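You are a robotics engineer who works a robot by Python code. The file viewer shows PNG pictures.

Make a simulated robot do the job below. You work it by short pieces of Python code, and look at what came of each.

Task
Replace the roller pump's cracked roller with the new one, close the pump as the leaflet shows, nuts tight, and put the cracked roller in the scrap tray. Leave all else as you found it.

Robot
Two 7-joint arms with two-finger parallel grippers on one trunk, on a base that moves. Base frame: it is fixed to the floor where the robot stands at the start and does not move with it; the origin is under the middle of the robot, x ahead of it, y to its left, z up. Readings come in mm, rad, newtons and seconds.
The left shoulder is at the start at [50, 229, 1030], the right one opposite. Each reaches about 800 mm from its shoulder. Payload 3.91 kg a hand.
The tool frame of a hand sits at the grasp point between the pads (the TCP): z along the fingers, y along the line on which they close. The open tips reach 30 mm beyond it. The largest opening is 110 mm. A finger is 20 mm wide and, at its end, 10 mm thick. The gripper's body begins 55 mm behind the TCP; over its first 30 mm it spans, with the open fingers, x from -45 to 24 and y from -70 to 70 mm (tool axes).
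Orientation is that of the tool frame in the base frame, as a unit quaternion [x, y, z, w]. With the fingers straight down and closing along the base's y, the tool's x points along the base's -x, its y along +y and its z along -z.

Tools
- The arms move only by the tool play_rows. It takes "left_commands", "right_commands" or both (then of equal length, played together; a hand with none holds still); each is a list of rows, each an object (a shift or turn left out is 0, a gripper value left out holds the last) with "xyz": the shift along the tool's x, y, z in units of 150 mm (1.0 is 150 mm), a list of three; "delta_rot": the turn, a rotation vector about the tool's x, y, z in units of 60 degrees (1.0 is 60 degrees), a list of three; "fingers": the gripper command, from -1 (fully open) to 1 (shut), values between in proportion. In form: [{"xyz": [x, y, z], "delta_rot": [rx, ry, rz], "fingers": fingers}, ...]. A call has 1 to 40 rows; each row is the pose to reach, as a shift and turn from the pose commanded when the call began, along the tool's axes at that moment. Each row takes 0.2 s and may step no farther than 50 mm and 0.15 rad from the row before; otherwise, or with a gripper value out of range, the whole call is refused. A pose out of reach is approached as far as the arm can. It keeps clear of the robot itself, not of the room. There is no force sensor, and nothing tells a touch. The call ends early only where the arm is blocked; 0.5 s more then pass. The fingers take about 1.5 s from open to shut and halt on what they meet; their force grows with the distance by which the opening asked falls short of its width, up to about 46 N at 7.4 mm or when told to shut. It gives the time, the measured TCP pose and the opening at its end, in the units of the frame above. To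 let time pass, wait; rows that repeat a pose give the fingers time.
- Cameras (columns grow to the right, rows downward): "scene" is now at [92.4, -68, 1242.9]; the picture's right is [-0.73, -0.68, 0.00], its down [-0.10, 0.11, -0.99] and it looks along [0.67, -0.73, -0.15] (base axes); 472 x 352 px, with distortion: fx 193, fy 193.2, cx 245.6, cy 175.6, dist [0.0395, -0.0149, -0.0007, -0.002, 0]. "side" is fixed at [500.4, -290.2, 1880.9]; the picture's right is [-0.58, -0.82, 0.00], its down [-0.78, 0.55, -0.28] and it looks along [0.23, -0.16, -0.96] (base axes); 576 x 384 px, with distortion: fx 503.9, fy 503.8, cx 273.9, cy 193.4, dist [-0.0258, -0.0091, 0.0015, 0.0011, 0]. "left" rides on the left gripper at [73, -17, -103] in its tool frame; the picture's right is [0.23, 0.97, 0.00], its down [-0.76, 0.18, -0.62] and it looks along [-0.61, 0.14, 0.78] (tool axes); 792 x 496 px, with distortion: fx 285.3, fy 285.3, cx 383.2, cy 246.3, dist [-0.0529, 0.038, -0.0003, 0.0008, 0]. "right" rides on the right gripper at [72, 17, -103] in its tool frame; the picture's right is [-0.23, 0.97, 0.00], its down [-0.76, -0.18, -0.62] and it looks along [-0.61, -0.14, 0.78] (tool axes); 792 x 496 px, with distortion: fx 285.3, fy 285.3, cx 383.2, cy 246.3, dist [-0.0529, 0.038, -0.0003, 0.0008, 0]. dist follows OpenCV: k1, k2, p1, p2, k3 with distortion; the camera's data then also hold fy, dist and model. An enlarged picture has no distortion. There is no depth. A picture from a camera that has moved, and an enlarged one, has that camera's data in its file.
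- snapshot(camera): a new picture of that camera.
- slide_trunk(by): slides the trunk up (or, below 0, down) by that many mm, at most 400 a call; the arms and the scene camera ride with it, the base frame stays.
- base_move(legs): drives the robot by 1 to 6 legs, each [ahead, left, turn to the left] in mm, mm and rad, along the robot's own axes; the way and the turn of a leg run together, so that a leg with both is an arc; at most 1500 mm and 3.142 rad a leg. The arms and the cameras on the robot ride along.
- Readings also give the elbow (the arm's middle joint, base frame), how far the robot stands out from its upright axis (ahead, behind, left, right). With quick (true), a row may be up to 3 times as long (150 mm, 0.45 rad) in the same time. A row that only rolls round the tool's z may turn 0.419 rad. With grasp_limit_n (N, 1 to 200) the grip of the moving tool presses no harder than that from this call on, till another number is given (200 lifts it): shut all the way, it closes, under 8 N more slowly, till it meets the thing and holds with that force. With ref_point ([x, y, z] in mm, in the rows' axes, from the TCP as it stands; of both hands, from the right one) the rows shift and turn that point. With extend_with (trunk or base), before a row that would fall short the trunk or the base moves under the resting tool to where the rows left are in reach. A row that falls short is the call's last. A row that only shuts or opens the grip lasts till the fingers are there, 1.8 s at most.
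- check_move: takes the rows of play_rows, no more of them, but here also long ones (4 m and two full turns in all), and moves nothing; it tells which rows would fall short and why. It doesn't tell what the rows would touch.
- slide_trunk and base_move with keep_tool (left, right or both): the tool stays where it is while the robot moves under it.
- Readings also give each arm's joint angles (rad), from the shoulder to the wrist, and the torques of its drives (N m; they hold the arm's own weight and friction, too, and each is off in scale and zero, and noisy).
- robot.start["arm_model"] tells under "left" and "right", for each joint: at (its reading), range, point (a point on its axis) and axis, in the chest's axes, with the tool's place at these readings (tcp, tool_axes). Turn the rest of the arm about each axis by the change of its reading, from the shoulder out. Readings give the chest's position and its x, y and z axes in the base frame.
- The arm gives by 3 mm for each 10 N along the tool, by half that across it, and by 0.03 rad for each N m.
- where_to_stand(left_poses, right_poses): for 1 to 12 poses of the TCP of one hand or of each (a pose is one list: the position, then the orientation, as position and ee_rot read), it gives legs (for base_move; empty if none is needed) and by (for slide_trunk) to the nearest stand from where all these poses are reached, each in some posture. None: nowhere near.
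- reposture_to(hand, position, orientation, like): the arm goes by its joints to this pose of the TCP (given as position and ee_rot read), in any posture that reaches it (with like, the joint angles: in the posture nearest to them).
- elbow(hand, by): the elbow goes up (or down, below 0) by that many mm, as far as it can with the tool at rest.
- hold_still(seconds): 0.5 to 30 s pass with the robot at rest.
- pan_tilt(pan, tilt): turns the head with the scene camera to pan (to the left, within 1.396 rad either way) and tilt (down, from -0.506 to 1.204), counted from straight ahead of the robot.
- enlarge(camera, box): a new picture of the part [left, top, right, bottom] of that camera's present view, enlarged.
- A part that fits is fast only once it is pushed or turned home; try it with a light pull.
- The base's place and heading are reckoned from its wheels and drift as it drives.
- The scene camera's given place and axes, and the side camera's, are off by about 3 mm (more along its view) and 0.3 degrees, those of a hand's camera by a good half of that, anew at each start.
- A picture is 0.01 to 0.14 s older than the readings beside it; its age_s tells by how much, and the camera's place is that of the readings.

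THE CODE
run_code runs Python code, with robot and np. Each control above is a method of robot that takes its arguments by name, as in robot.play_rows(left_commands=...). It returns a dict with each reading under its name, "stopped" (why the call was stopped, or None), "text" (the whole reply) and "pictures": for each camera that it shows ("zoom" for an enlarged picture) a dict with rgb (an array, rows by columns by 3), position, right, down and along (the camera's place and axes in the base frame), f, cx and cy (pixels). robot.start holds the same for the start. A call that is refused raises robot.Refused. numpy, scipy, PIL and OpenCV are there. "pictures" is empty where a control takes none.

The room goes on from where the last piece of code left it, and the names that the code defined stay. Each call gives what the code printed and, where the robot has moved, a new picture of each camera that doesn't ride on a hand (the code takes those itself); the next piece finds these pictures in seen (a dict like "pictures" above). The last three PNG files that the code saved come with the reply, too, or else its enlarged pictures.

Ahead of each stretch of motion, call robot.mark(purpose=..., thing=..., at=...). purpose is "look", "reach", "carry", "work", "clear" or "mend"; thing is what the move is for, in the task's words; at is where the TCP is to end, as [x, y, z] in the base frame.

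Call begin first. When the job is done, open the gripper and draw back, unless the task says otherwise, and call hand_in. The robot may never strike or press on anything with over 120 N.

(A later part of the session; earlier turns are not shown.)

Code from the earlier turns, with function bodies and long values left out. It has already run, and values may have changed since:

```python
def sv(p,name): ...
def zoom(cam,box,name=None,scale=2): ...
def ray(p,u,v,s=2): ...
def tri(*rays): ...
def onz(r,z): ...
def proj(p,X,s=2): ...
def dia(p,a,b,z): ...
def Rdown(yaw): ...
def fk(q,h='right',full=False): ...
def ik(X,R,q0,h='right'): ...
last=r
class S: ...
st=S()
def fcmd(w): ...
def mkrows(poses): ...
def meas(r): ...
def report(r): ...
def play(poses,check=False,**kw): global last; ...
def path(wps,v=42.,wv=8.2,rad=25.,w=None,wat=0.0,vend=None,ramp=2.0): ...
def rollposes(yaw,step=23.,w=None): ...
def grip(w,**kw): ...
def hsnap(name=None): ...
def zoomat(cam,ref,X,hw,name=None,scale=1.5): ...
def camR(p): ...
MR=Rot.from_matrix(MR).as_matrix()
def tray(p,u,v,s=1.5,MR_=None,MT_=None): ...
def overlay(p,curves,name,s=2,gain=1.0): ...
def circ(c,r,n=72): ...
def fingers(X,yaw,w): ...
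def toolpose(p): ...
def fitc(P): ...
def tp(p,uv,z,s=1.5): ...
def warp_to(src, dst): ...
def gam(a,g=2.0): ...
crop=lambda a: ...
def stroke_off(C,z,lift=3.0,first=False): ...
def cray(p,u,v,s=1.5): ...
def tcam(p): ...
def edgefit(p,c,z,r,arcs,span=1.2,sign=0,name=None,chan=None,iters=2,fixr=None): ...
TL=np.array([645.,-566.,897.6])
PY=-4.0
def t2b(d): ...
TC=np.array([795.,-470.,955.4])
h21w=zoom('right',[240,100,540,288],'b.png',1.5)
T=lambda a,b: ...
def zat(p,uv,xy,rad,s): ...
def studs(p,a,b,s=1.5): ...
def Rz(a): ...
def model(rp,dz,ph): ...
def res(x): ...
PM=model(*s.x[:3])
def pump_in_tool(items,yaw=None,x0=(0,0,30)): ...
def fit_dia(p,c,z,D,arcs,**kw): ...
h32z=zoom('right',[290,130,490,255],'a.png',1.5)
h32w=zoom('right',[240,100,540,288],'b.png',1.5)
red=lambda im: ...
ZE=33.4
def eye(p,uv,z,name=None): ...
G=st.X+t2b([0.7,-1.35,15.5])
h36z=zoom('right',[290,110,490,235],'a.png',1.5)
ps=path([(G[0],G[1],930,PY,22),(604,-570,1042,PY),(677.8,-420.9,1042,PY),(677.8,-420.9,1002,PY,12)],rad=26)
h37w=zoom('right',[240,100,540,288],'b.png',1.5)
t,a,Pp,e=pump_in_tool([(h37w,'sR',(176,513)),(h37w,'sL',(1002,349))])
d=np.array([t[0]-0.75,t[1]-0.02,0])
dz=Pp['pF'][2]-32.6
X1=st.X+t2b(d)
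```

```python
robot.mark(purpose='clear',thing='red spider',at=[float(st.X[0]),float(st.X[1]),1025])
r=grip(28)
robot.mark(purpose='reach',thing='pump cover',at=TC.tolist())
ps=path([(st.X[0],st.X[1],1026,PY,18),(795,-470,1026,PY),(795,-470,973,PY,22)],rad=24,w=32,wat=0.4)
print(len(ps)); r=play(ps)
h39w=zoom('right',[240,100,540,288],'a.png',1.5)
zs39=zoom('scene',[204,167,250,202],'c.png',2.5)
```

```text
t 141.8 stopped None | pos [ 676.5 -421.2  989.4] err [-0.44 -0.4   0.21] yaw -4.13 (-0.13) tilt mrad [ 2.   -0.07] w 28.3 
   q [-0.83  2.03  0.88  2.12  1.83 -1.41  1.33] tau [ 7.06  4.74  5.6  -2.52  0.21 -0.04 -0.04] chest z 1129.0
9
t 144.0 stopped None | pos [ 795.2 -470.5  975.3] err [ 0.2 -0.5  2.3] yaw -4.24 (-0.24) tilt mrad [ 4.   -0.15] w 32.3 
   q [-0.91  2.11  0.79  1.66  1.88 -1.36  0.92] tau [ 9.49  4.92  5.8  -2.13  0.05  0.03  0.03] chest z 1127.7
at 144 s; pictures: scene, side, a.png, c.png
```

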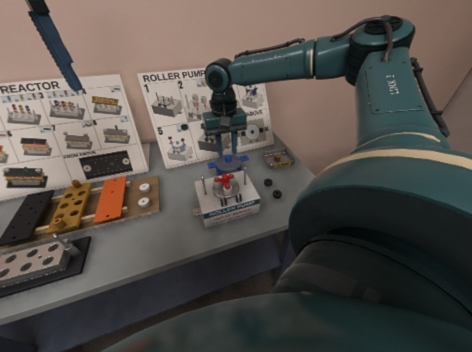

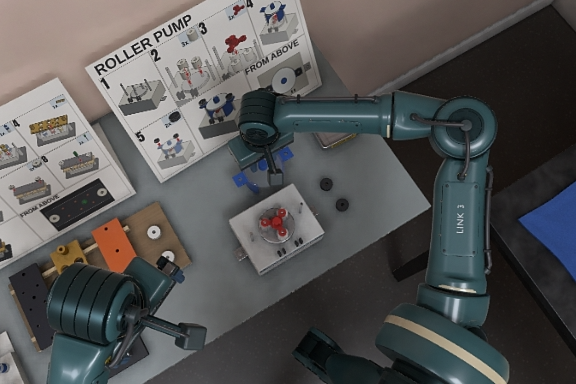

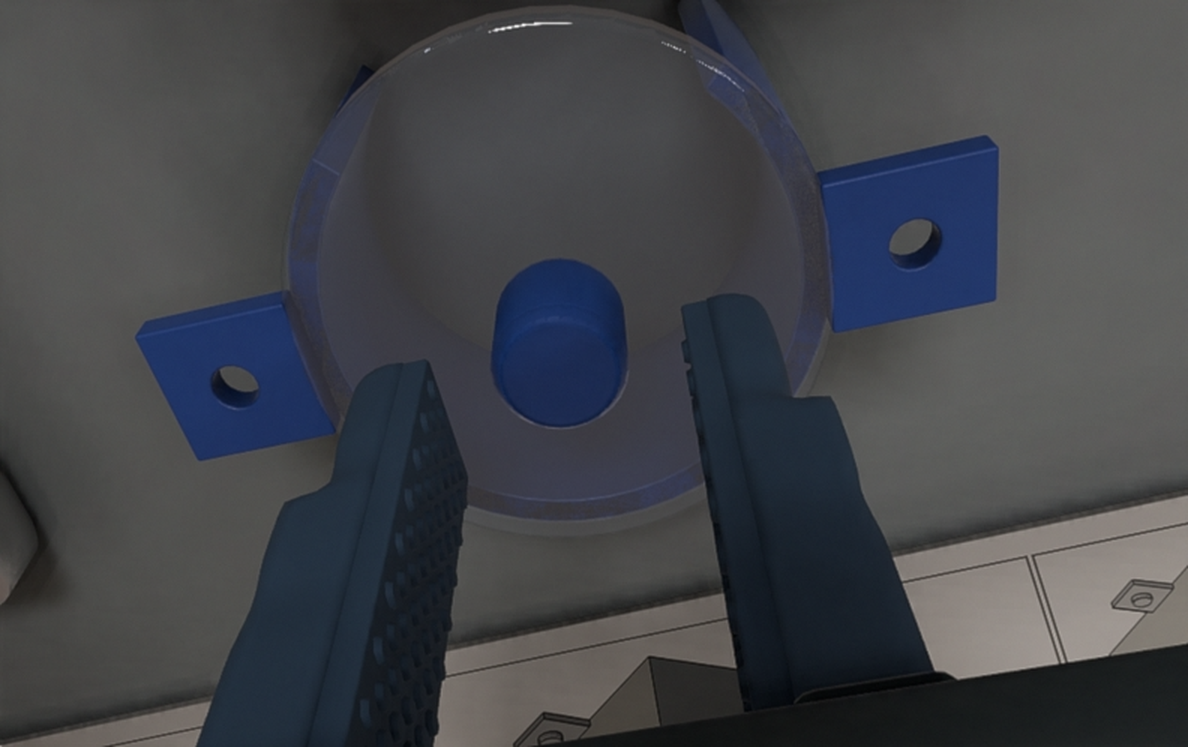

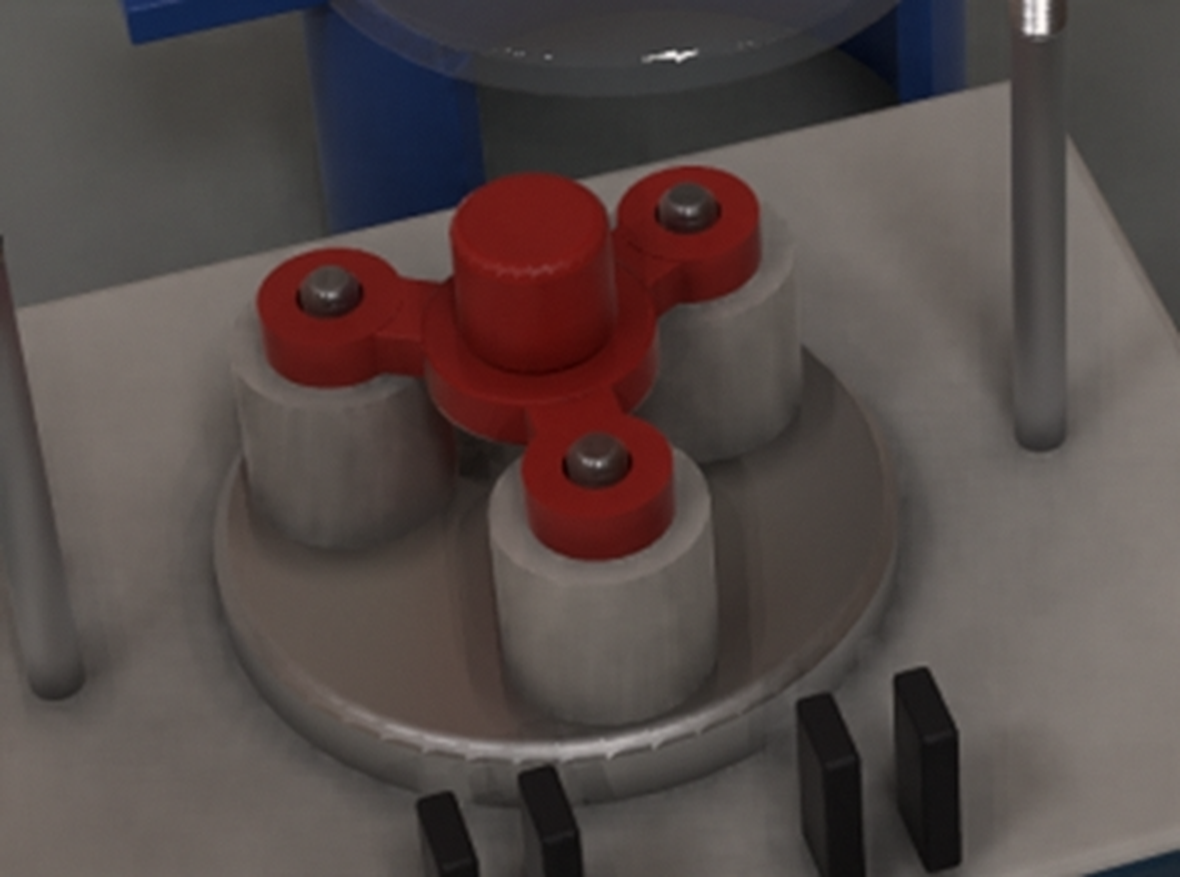

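```python
ref=studs(h21w,(218,442),(959,293)); now=studs(h39w,(234,387),(916,244)); print(ref,now)
d=now[0]-np.array([0,0,ref[0][2]]); print(d)
assert np.linalg.norm(d[:2])<4 and 14<d[2]<23
G=st.X+t2b(d); print(G)
r=play(path([(*G,PY)],v=8,ramp=1)+[(G,PY,0)])
h40w=zoom('right',[240,100,540,288],'a.png',1.5)
```

```text
(array([ 0.16,  0.31, 36.94]), np.float64(-0.4942399241770489)) (array([ 0.54, -1.3 , 53.9 ]), np.float64(-0.3932808577649063))
[ 0.54 -1.3  16.96]
[ 794.37 -471.26  956.04]
t 145.6 stopped None | pos [ 794.7 -471.5  955.8] err [ 0.33 -0.24 -0.24] yaw -4.24 (-0.24) tilt mrad [4.07 1.85] w 19.1 
   q [-0.9   2.13  0.71  1.67  1.89 -1.28  0.91] tau [ 9.67  5.36  5.7  -2.63  0.07  0.    0.03] chest z 1127.5
at 146 s; pictures: scene, side, a.png
```

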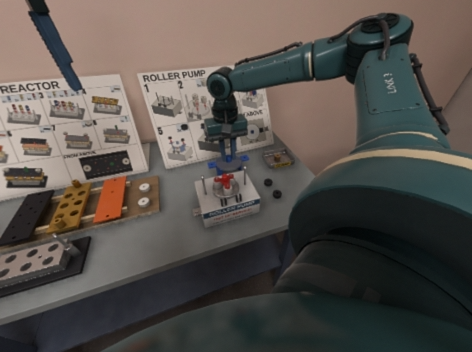

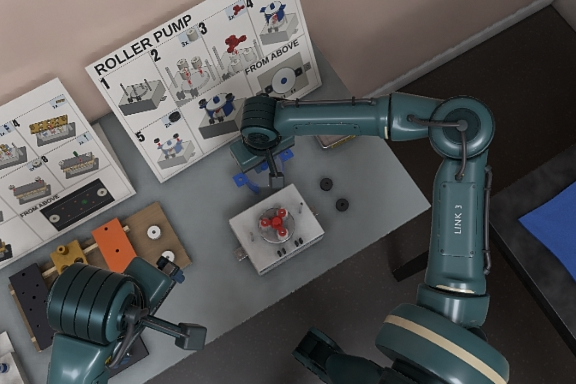

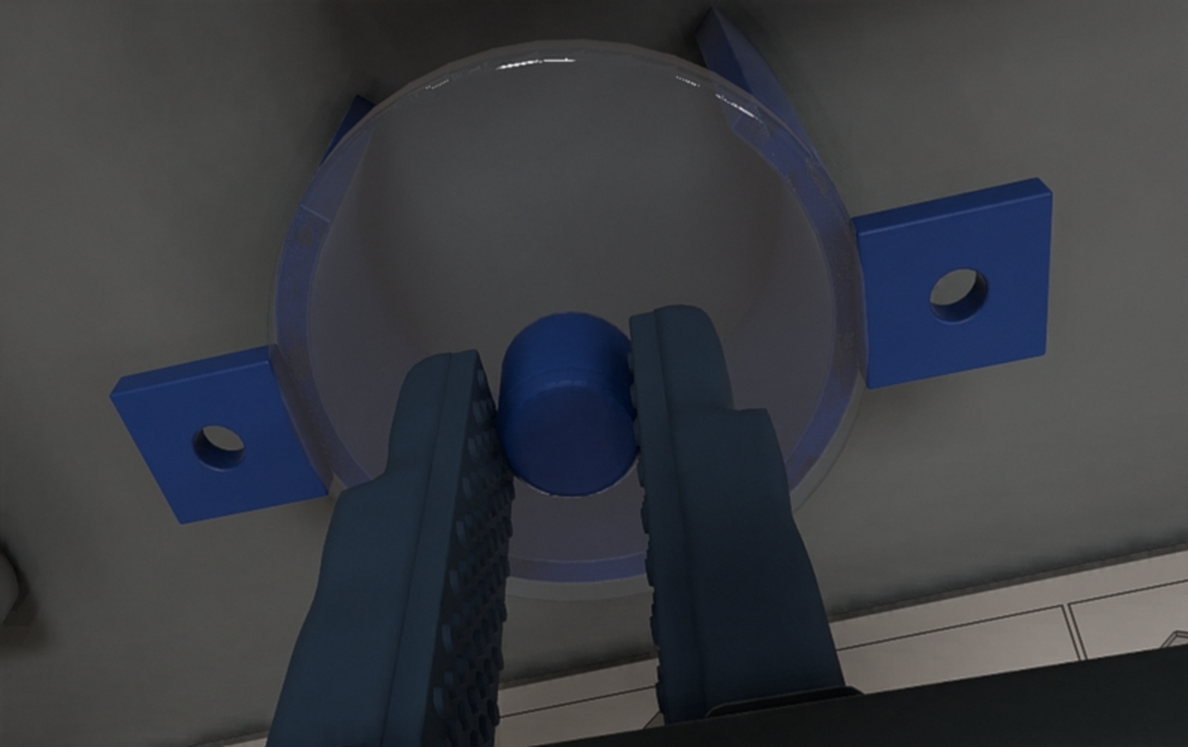

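```python
inhand=studs(h40w,(219,447),(959,296)); print(inhand)
robot.mark(purpose='carry',thing='pump cover',at=[677.2,-421.0,1016])
ps=path([(G[0],G[1],985,PY,20),(G[0]-3,G[1]+1,1104,PY,36),(677.2,-421,1104,PY,38),(677.2,-421,1072,PY,14)],rad=22)
print(len(ps)); r=play(ps)
h41w=zoom('right',[240,80,540,268],'a.png',1.5)
zs41=zoom('scene',[186,140,266,215],'c.png',2.5)
```

```text
(array([-0.34,  0.24, 36.66]), np.float64(-0.28183088593599426))
12
t 148.4 stopped None | pos [ 677.7 -420.4 1072.1] err [0.5 0.6 0.1] yaw -4.13 (-0.13) tilt mrad [-1.93  2.07] w 19.1 
   q [-0.54  2.13  0.79  2.03  2.06 -1.51  1.25] tau [ 7.44  5.69  5.19 -3.59  0.07  0.05  0.  ] chest z 1128.4
at 148 s; pictures: scene, side, a.png, c.png
```

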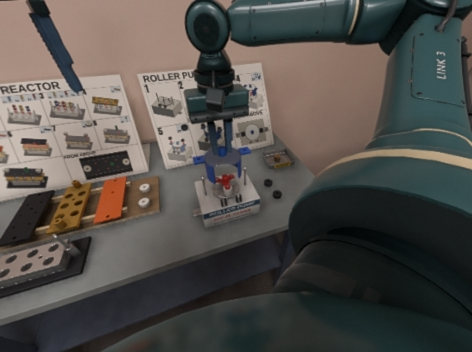

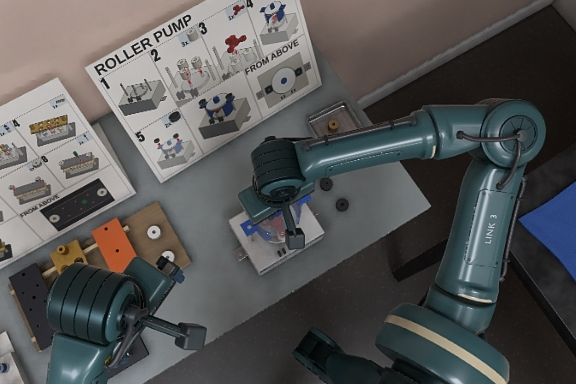

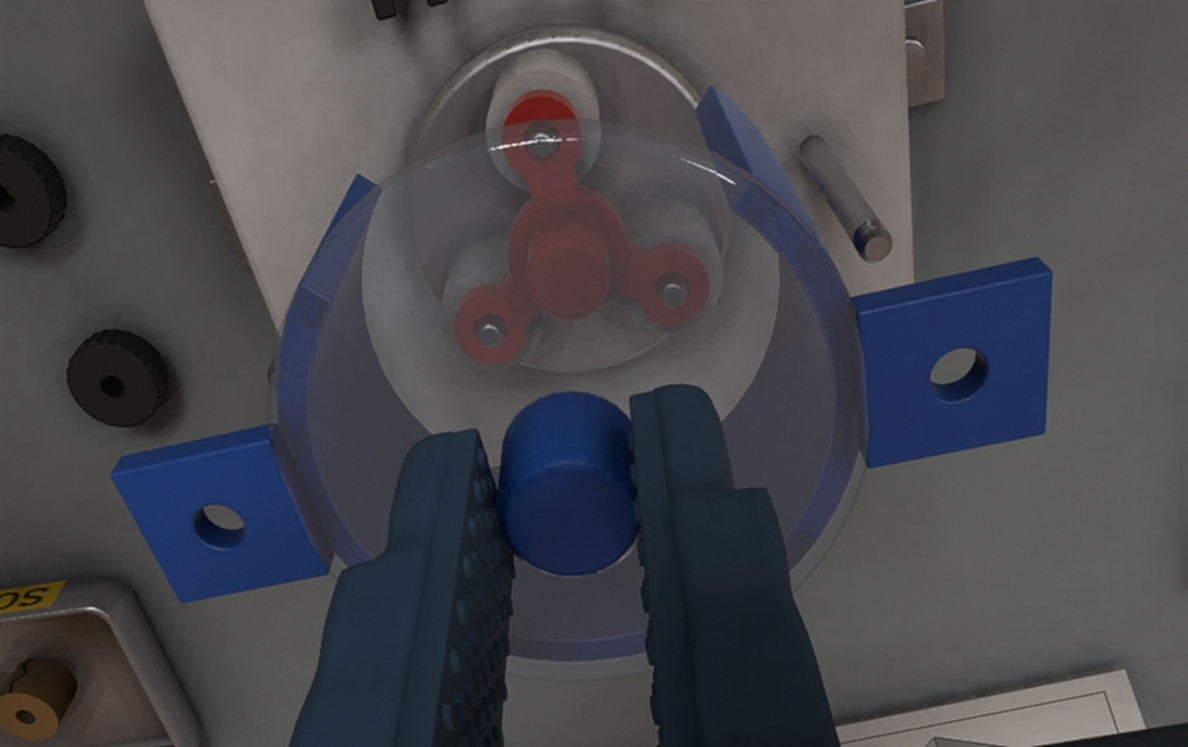

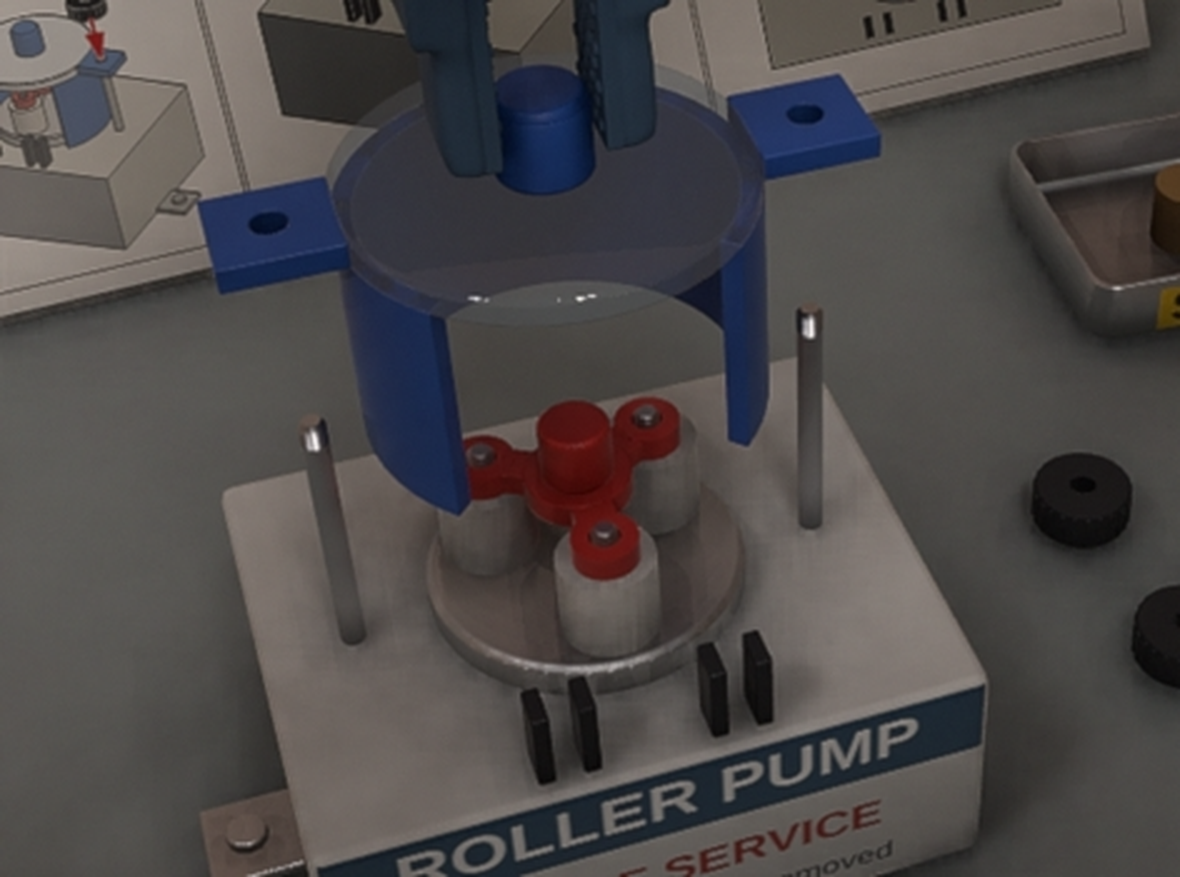

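```python
t,a,Pp,e=pump_in_tool([(h41w,'sL',(876,247)),(h41w,'pF',(541,145)),(h41w,'pR',(489,336)),(h41w,'pL',(673,295))],x0=(0,0,87)); print(t,a,e)
print(studs(h41w,(219,526),(959,374)))
print(last['right_ee_rot'],camR(h41w)@MR.T)
```

```text
[ 0.87 -0.19 85.38] 0.26029856028353093 1.2002419121283765
(array([-0.18,  0.23, 36.53]), np.float64(-0.20453427078728167))
[0.036, 0.999, 0.001, -0.001] [[-1.    0.07 -0.  ]
 [ 0.07  1.   -0.  ]
 [ 0.   -0.   -1.  ]]
at 148 s; pictures: none, as the robot has not moved
```

```python
X1=st.X+t2b([0.85,-0.4,40.4])
r=play(path([(X1[0],X1[1],st.X[2]-10,PY),(*X1,PY)],v=12,ramp=1.5,rad=4))
h42w=zoom('right',[240,80,540,268],'a.png',1.5)
zs42=zoom('scene',[192,153,256,201],'c.png',2.5)
```

```text
t 149.9 stopped None | pos [ 677.8 -421.7 1031.6] err [ 1.48 -0.36  0.  ] yaw -4.13 (-0.13) tilt mrad [0. 0.] w 19.1 
   q [-0.62  2.1   0.76  2.08  1.98 -1.42  1.28] tau [ 7.74  5.44  5.32 -2.94  0.12 -0.08  0.03] chest z 1128.8
at 150 s; pictures: scene, side, a.png, c.png
```

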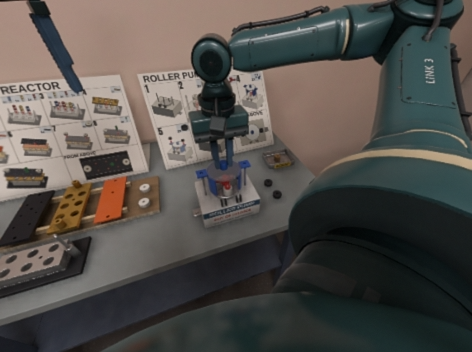

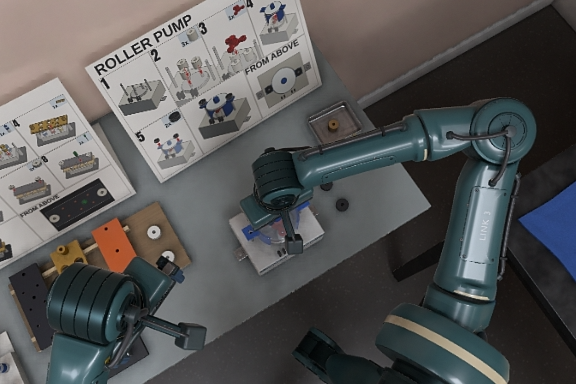

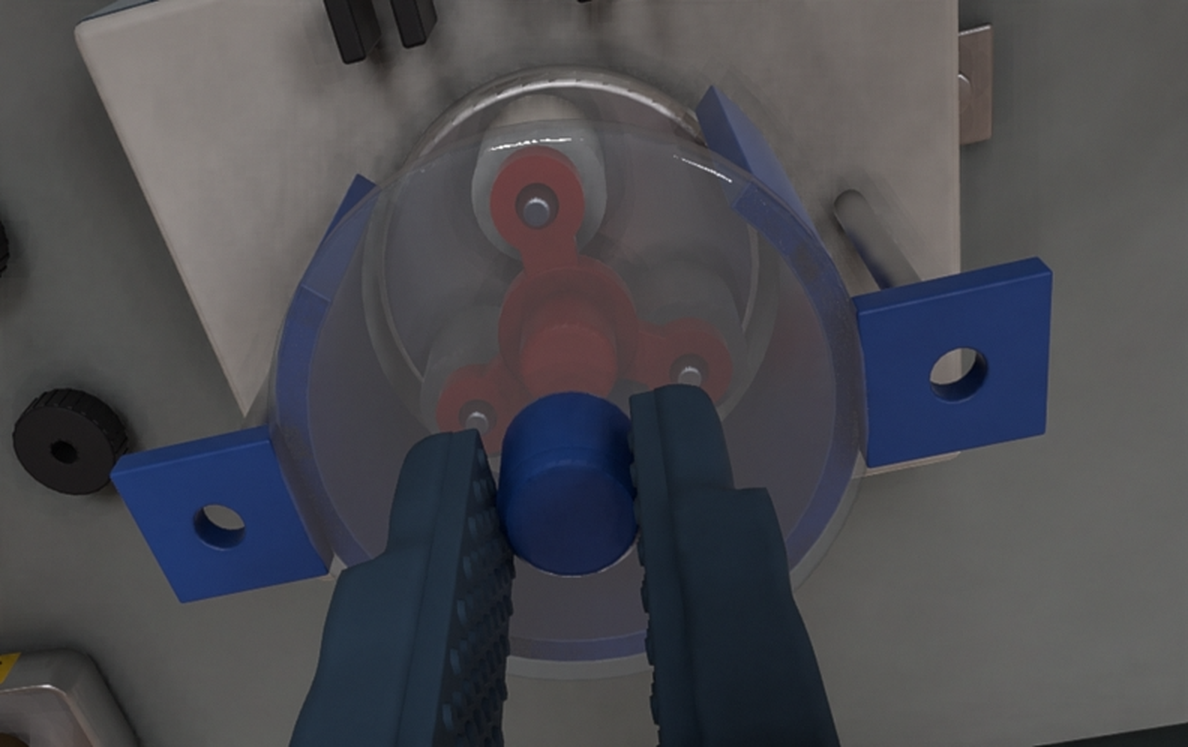

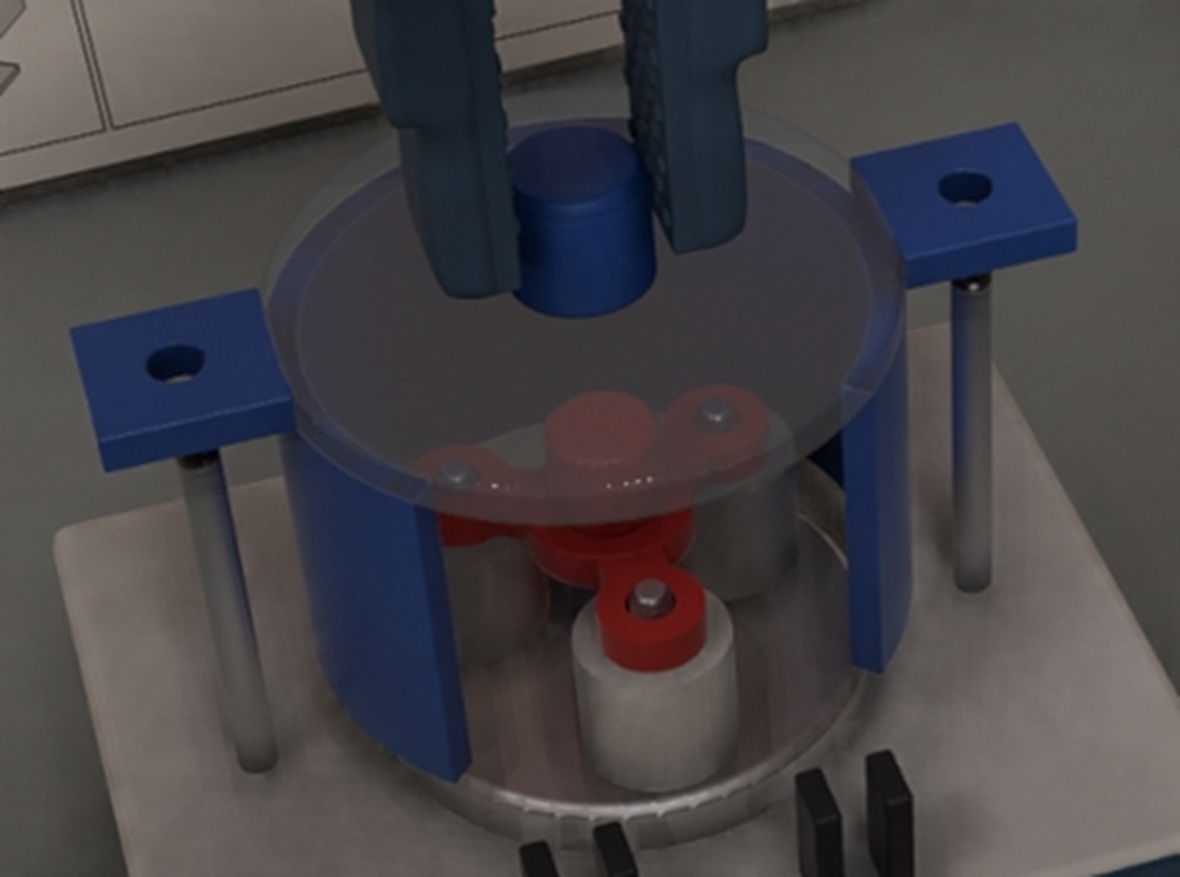

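```python
t,a,Pp,e=pump_in_tool([(h42w,'pF',(537,213)),(h42w,'pR',(477,426)),(h42w,'pL',(690,380))],x0=(0,0,46)); print(t,a,e)
for z in (45,46,47): print(z,tp(h42w,(537,213),z+28.02)-Rz(0.3)@PM['pF'])
cv=[(circ(Pp[k],2),'lime') for k in Pp]+[(circ(Pp[k]+[0,0,63],3),'yellow') for k in ('sL','sR')]
overlay(tcam(h42w),cv,'a.png',1.5,1.4)
```

```text
[ 0.92 -0.01 44.83] 0.5160756200132728 0.38679686627392584
45 [ 0.87  0.11 45.  ]
46 [ 0.58  0.01 46.  ]
47 [ 0.3  -0.08 47.  ]
at 150 s; pictures: a.png
```

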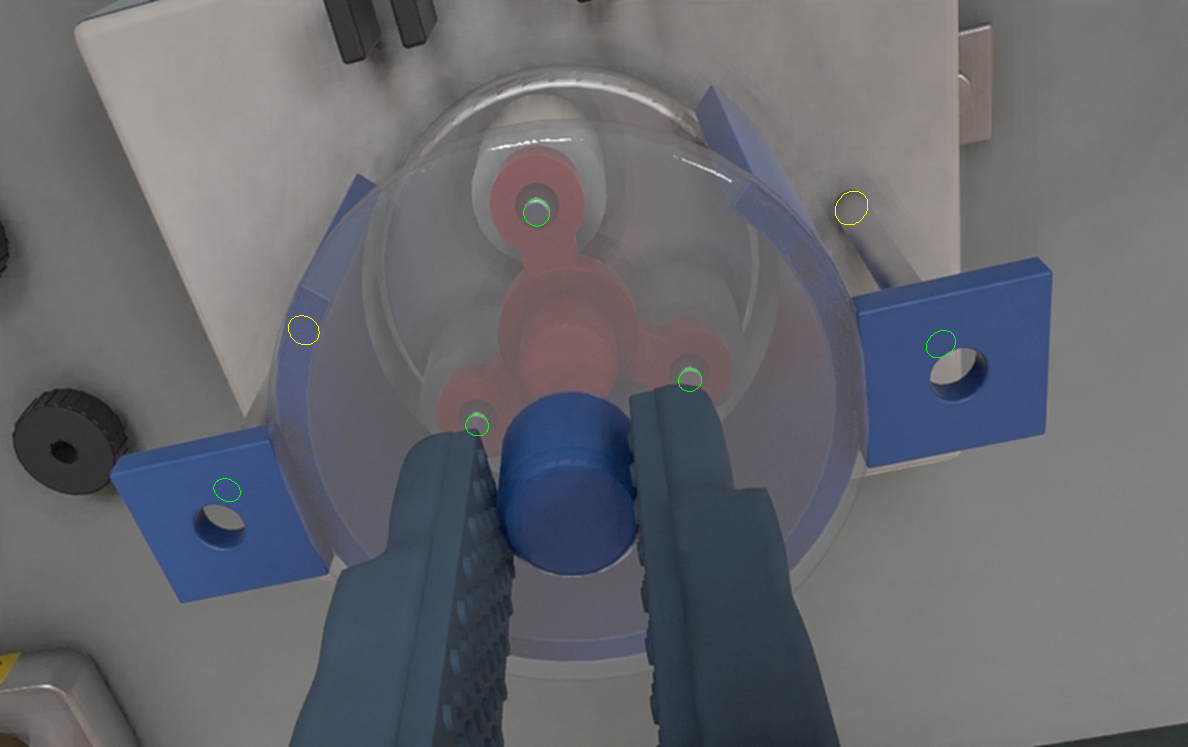

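```python
X1=st.X+t2b([0.9,-0.2,0])
r=play([(X1-[0,0,k],PY,None) for k in (1,2.5,4.5,7,10,13,14.8)])
h43w=zoom('right',[240,100,540,288],'a.png',1.5)
zs43=zoom('scene',[192,158,256,206],'c.png',2.5)
```

```text
t 151.4 stopped None | pos [ 676.5 -421.  1021.4] err [1.09 0.48 4.6 ] yaw -4.13 (-0.13) tilt mrad [4.07 1.86] w 19.1 
   q [-0.63  2.1   0.74  2.1   1.95 -1.4   1.29] tau [ 3.91  5.93  2.77 -1.89  0.03  0.53  0.07] chest z 1129.5
at 151 s; pictures: scene, side, a.png, c.png
```

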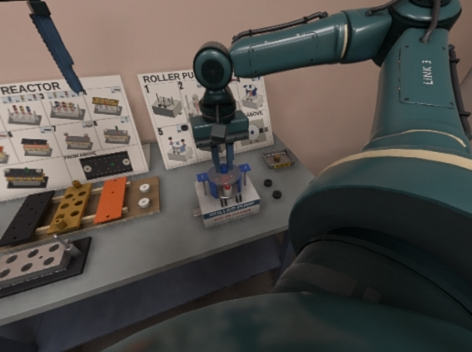

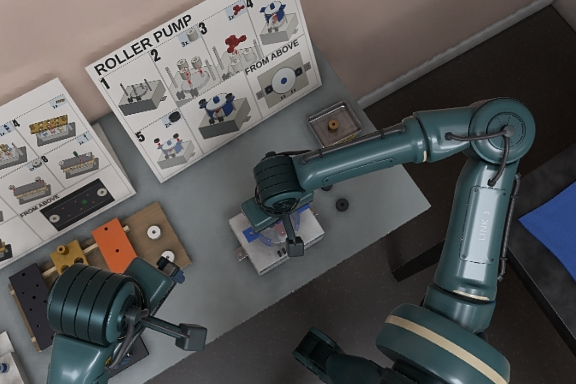

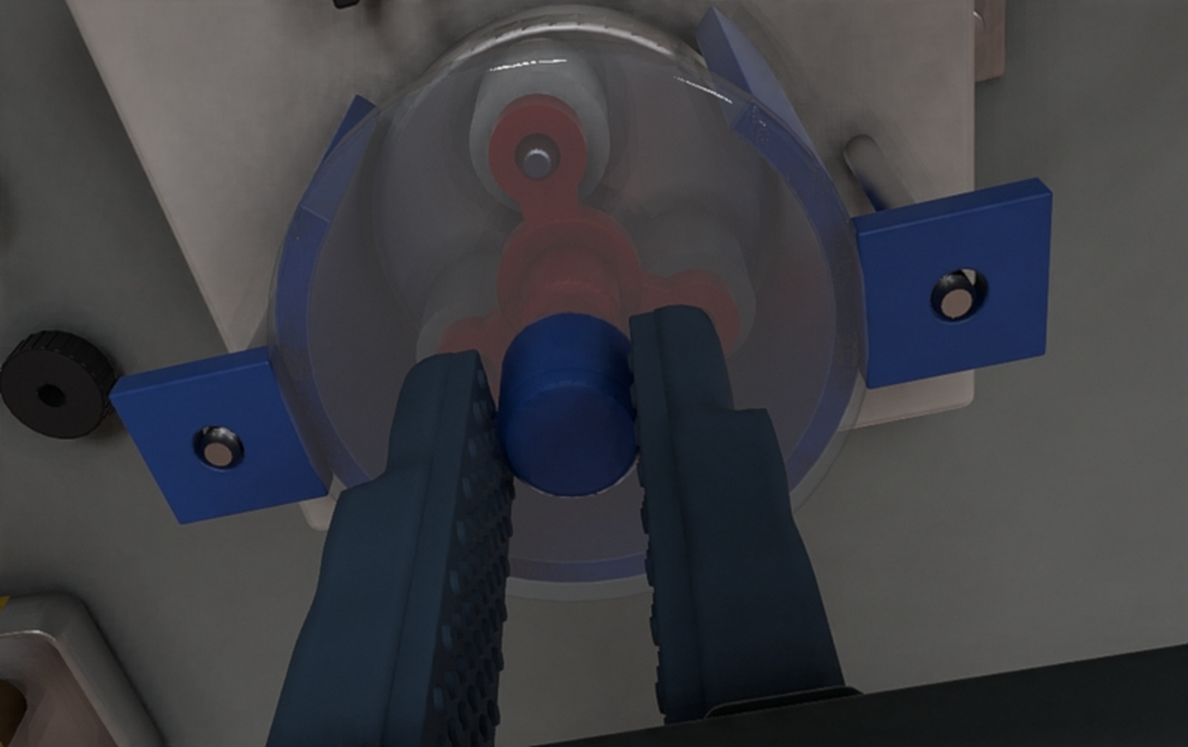

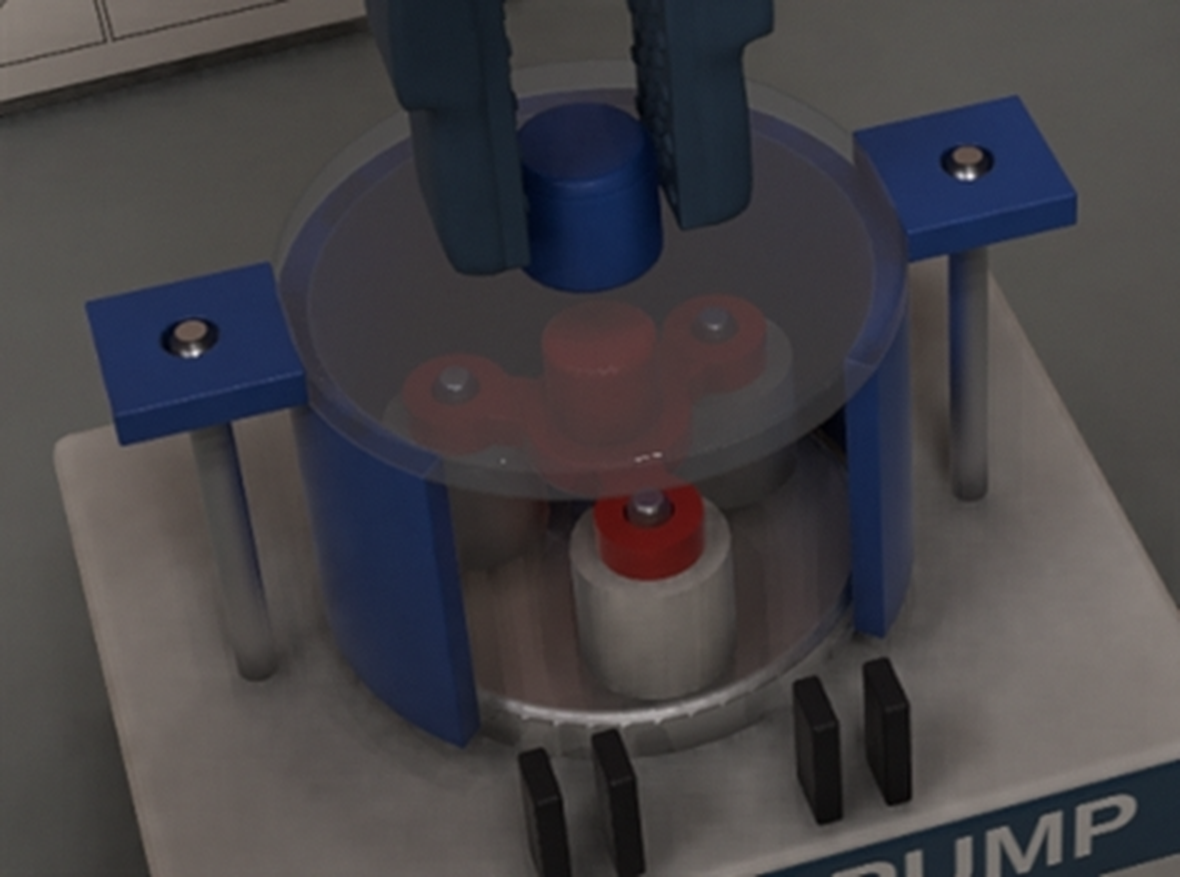

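```python
print('studs',studs(h43w,(217,454),(957,303)),'holes',studs(h43w,(219,447),(959,296)))
t,a,Pp,e=pump_in_tool([(h43w,'sR',(217,454)),(h43w,'sL',(957,303)),(h43w,'pF',(537,163))],x0=(0,0,36)); print(t,a,e)
h43a=zoom('right',[300,95,470,201],'a.png',1.5)
zs43a=zoom('scene',[212,178,248,205],'b.png',2.5)
# disc and wall sizes
c=tp(h32z,(610,380),13.2+56)
print('disc top',edgefit(tcam(h32w),(-21.78,0.78),13.2+57,35,[(-80,-30),(30,80)],span=2.5,name='c.png'))
for uv in [(362,281),(779,281),(570,420)]: pass
print('wall inner top',[np.linalg.norm(tp(h40w,uv,36.6)[:2]-[-0.3,0.24]) for uv in [(308,310),(834,310),(575,560)]],'outer',[np.linalg.norm(tp(h40w,uv,36.6)[:2]-[-0.3,0.24]) for uv in [(277,310),(575,582)]])
```

```text
studs (array([-1.  , -0.22, 35.98]), np.float64(-0.2304497495905814)) holes (array([-0.34,  0.24, 36.66]), np.float64(-0.28183088593599426))
[-0.87 -0.16 35.93] 0.2802571871586105 1.4166905027687164
disc top (array([-21.82,   0.88]), np.float64(68.68288734350526), 0.09146492848034882, 31)
wall inner top [np.float64(37.26570144233744), np.float64(37.09349234387291), np.float64(33.02236245934032)] outer [np.float64(41.35662621806517), np.float64(37.53108391573546)]
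at 151 s; pictures: a.png, b.png, c.png
```

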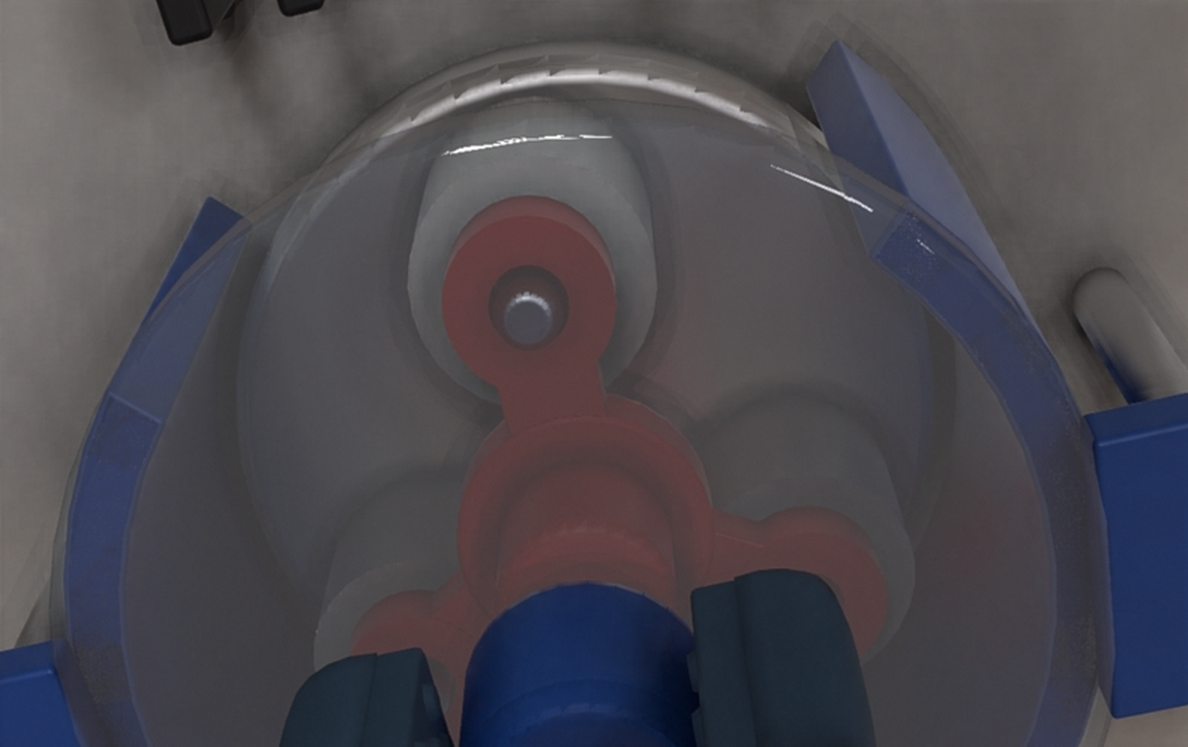

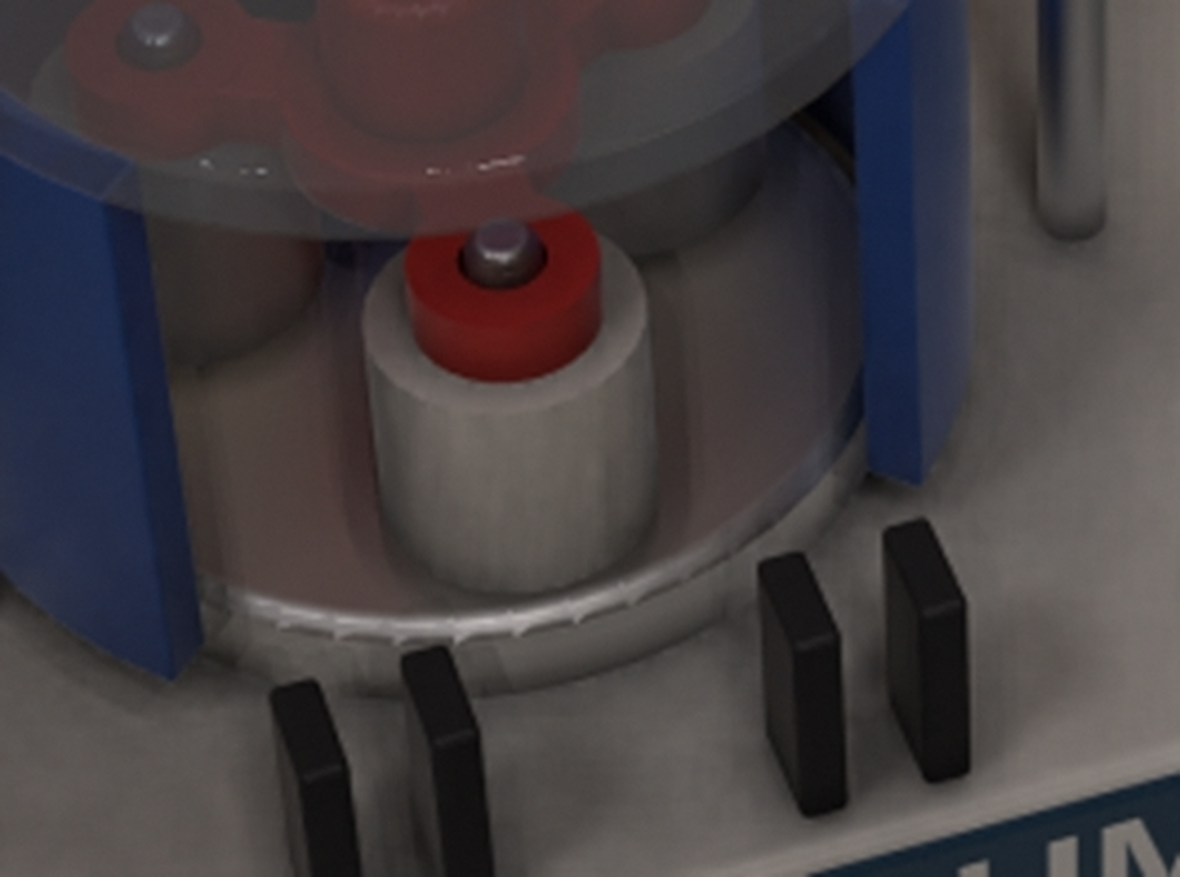

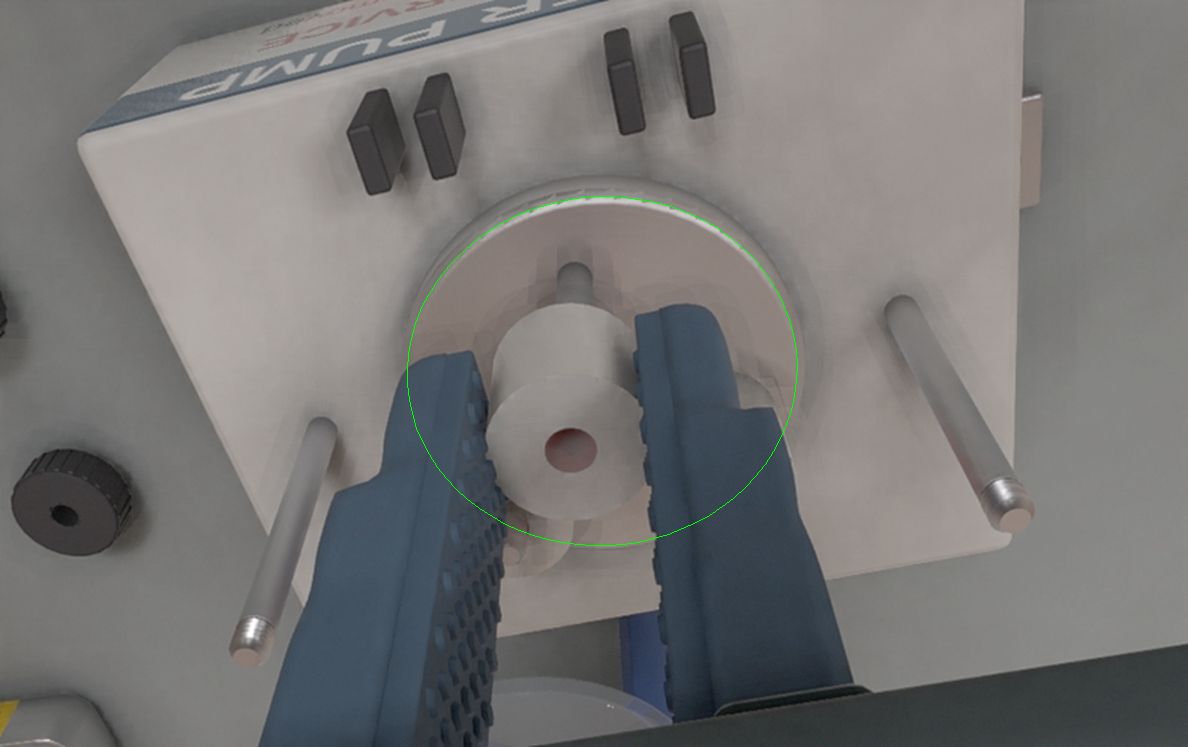

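```python
robot.mark(purpose='mend',thing='pump cover',at=[676.2,-422.0,1016])
X1=st.X+t2b([-0.85,-0.5,0]); 
ps=[(np.r_[st.X[:2]*0.5+X1[:2]*0.5,1020.5],PY,None)]+[(np.r_[X1[:2],z],PY,None) for z in (1021.3,1020.3,1018.5,1016.7,1015.8)]
r=play(ps)
h44w=zoom('right',[240,100,540,288],'a.png',1.5)
zs44=zoom('scene',[192,158,256,206],'c.png',2.5)
```

```text
t 152.9 stopped None | pos [ 678.2 -421.3 1015.6] err [ 1.97  0.73 -0.2 ] yaw -4.24 (-0.24) tilt mrad [2.07 1.93] w 19.1 
   q [-0.64  2.09  0.73  2.1   1.94 -1.39  1.28] tau [ 7.74  5.41  5.   -2.7  -0.01  0.04 -0.04] chest z 1129.3
at 153 s; pictures: scene, side, a.png, c.png
```

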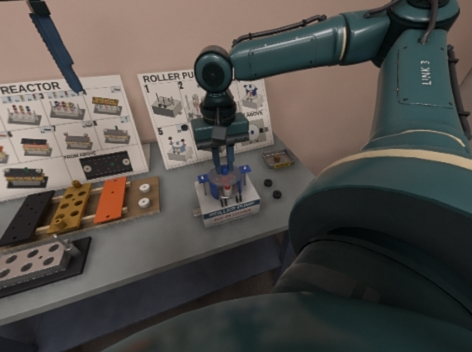

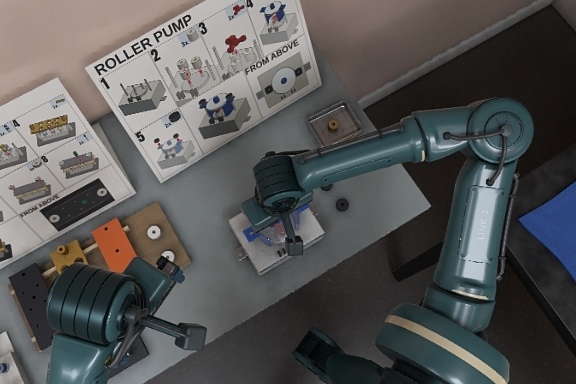

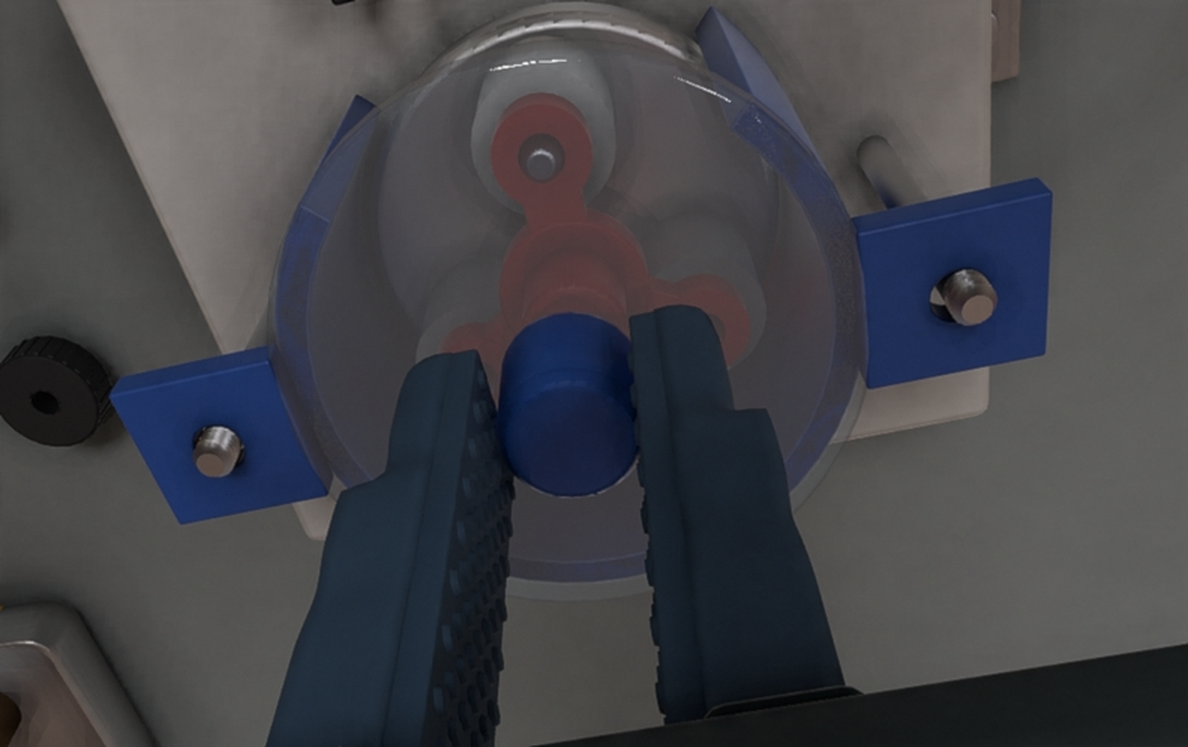

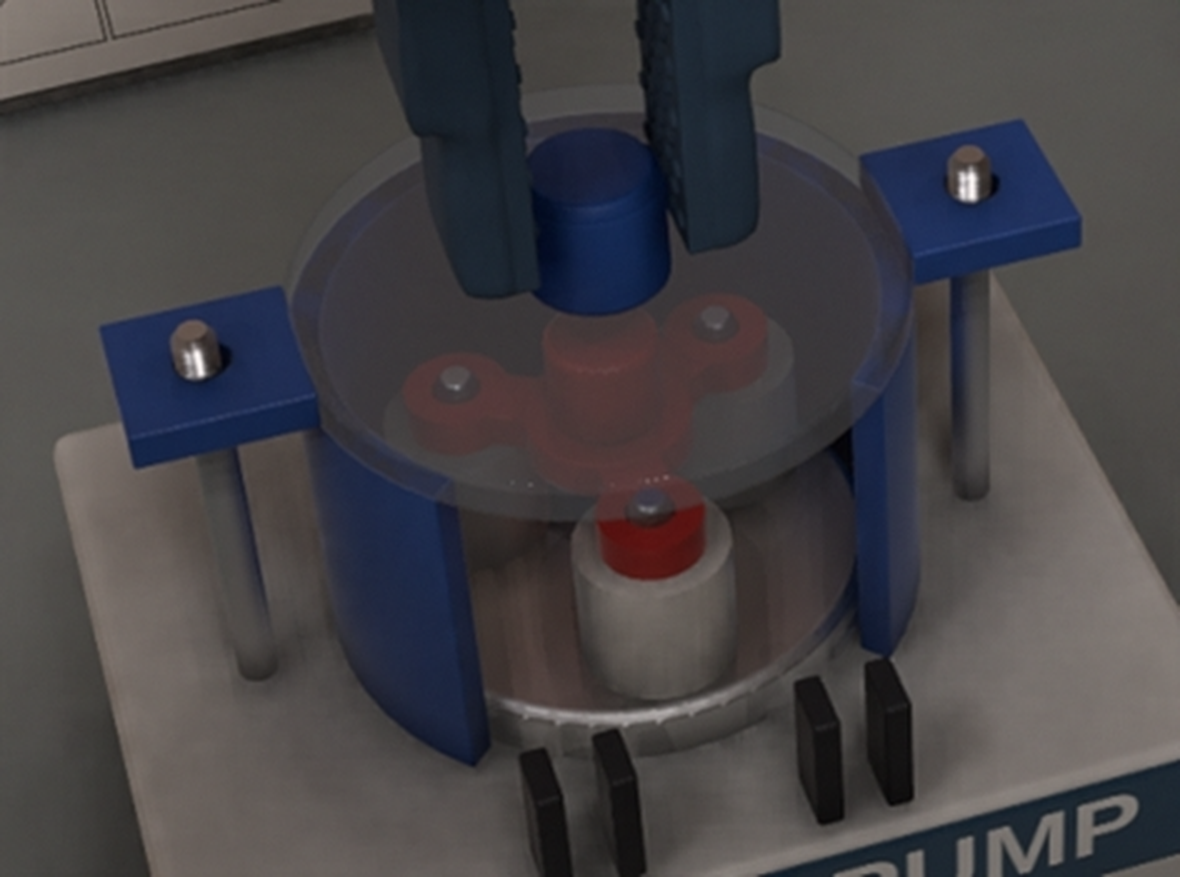

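```python
s_=studs(h44w,(213,463),(977,309)); print(s_,'protrusion',36.66-s_[0][2],'(was',36.94-31.55,')')
assert 36.66-s_[0][2]>4.3
robot.mark(purpose='clear',thing='pump cover',at=[float(st.X[0]),float(st.X[1]),1045])
r=grip(32)
h45w=zoom('right',[240,100,540,288],'b.png',1.5)
robot.mark(purpose='reach',thing='left nut',at=TL.tolist())
ps=path([(st.X[0],st.X[1],1046,4,18),(645,-566,1044,58),(645,-566,935,95),(645,-566,913,100,14)],rad=26,w=37,wat=0.3)
print(len(ps)); r=play(ps)
h46z=zoom('right',[310,150,460,244],'a.png',1.5)
zs46=zoom('scene',[192,158,256,206],'c.png',2.5)
```

```text
(array([ 0.21,  1.04, 31.08]), np.float64(-0.31122464122557203)) protrusion 5.579497397390369 (was 5.389999999999997 )
t 153.4 stopped None | pos [ 678.2 -421.4 1015.6] err [ 1.97  0.63 -0.2 ] yaw -4.24 (-0.24) tilt mrad [2.07 1.93] w 32.1 
   q [-0.64  2.09  0.73  2.1   1.94 -1.39  1.28] tau [ 7.29  5.81  5.13 -2.94  0.14  0.    0.02] chest z 1129.2
16
t 156.9 stopped None | pos [ 645.7 -566.2  912.1] err [ 0.7 -0.2 -0.9] yaw 99.82 (-0.18) tilt mrad [-2.82 -0.24] w 36.6 
   q [-0.54  1.27  0.6   2.24  1.39 -1.76 -0.87] tau [ 2.36  8.36  5.54  0.69  0.04 -0.06  0.04] chest z 1127.4
at 157 s; pictures: scene, side, b.png, a.png, c.png
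```

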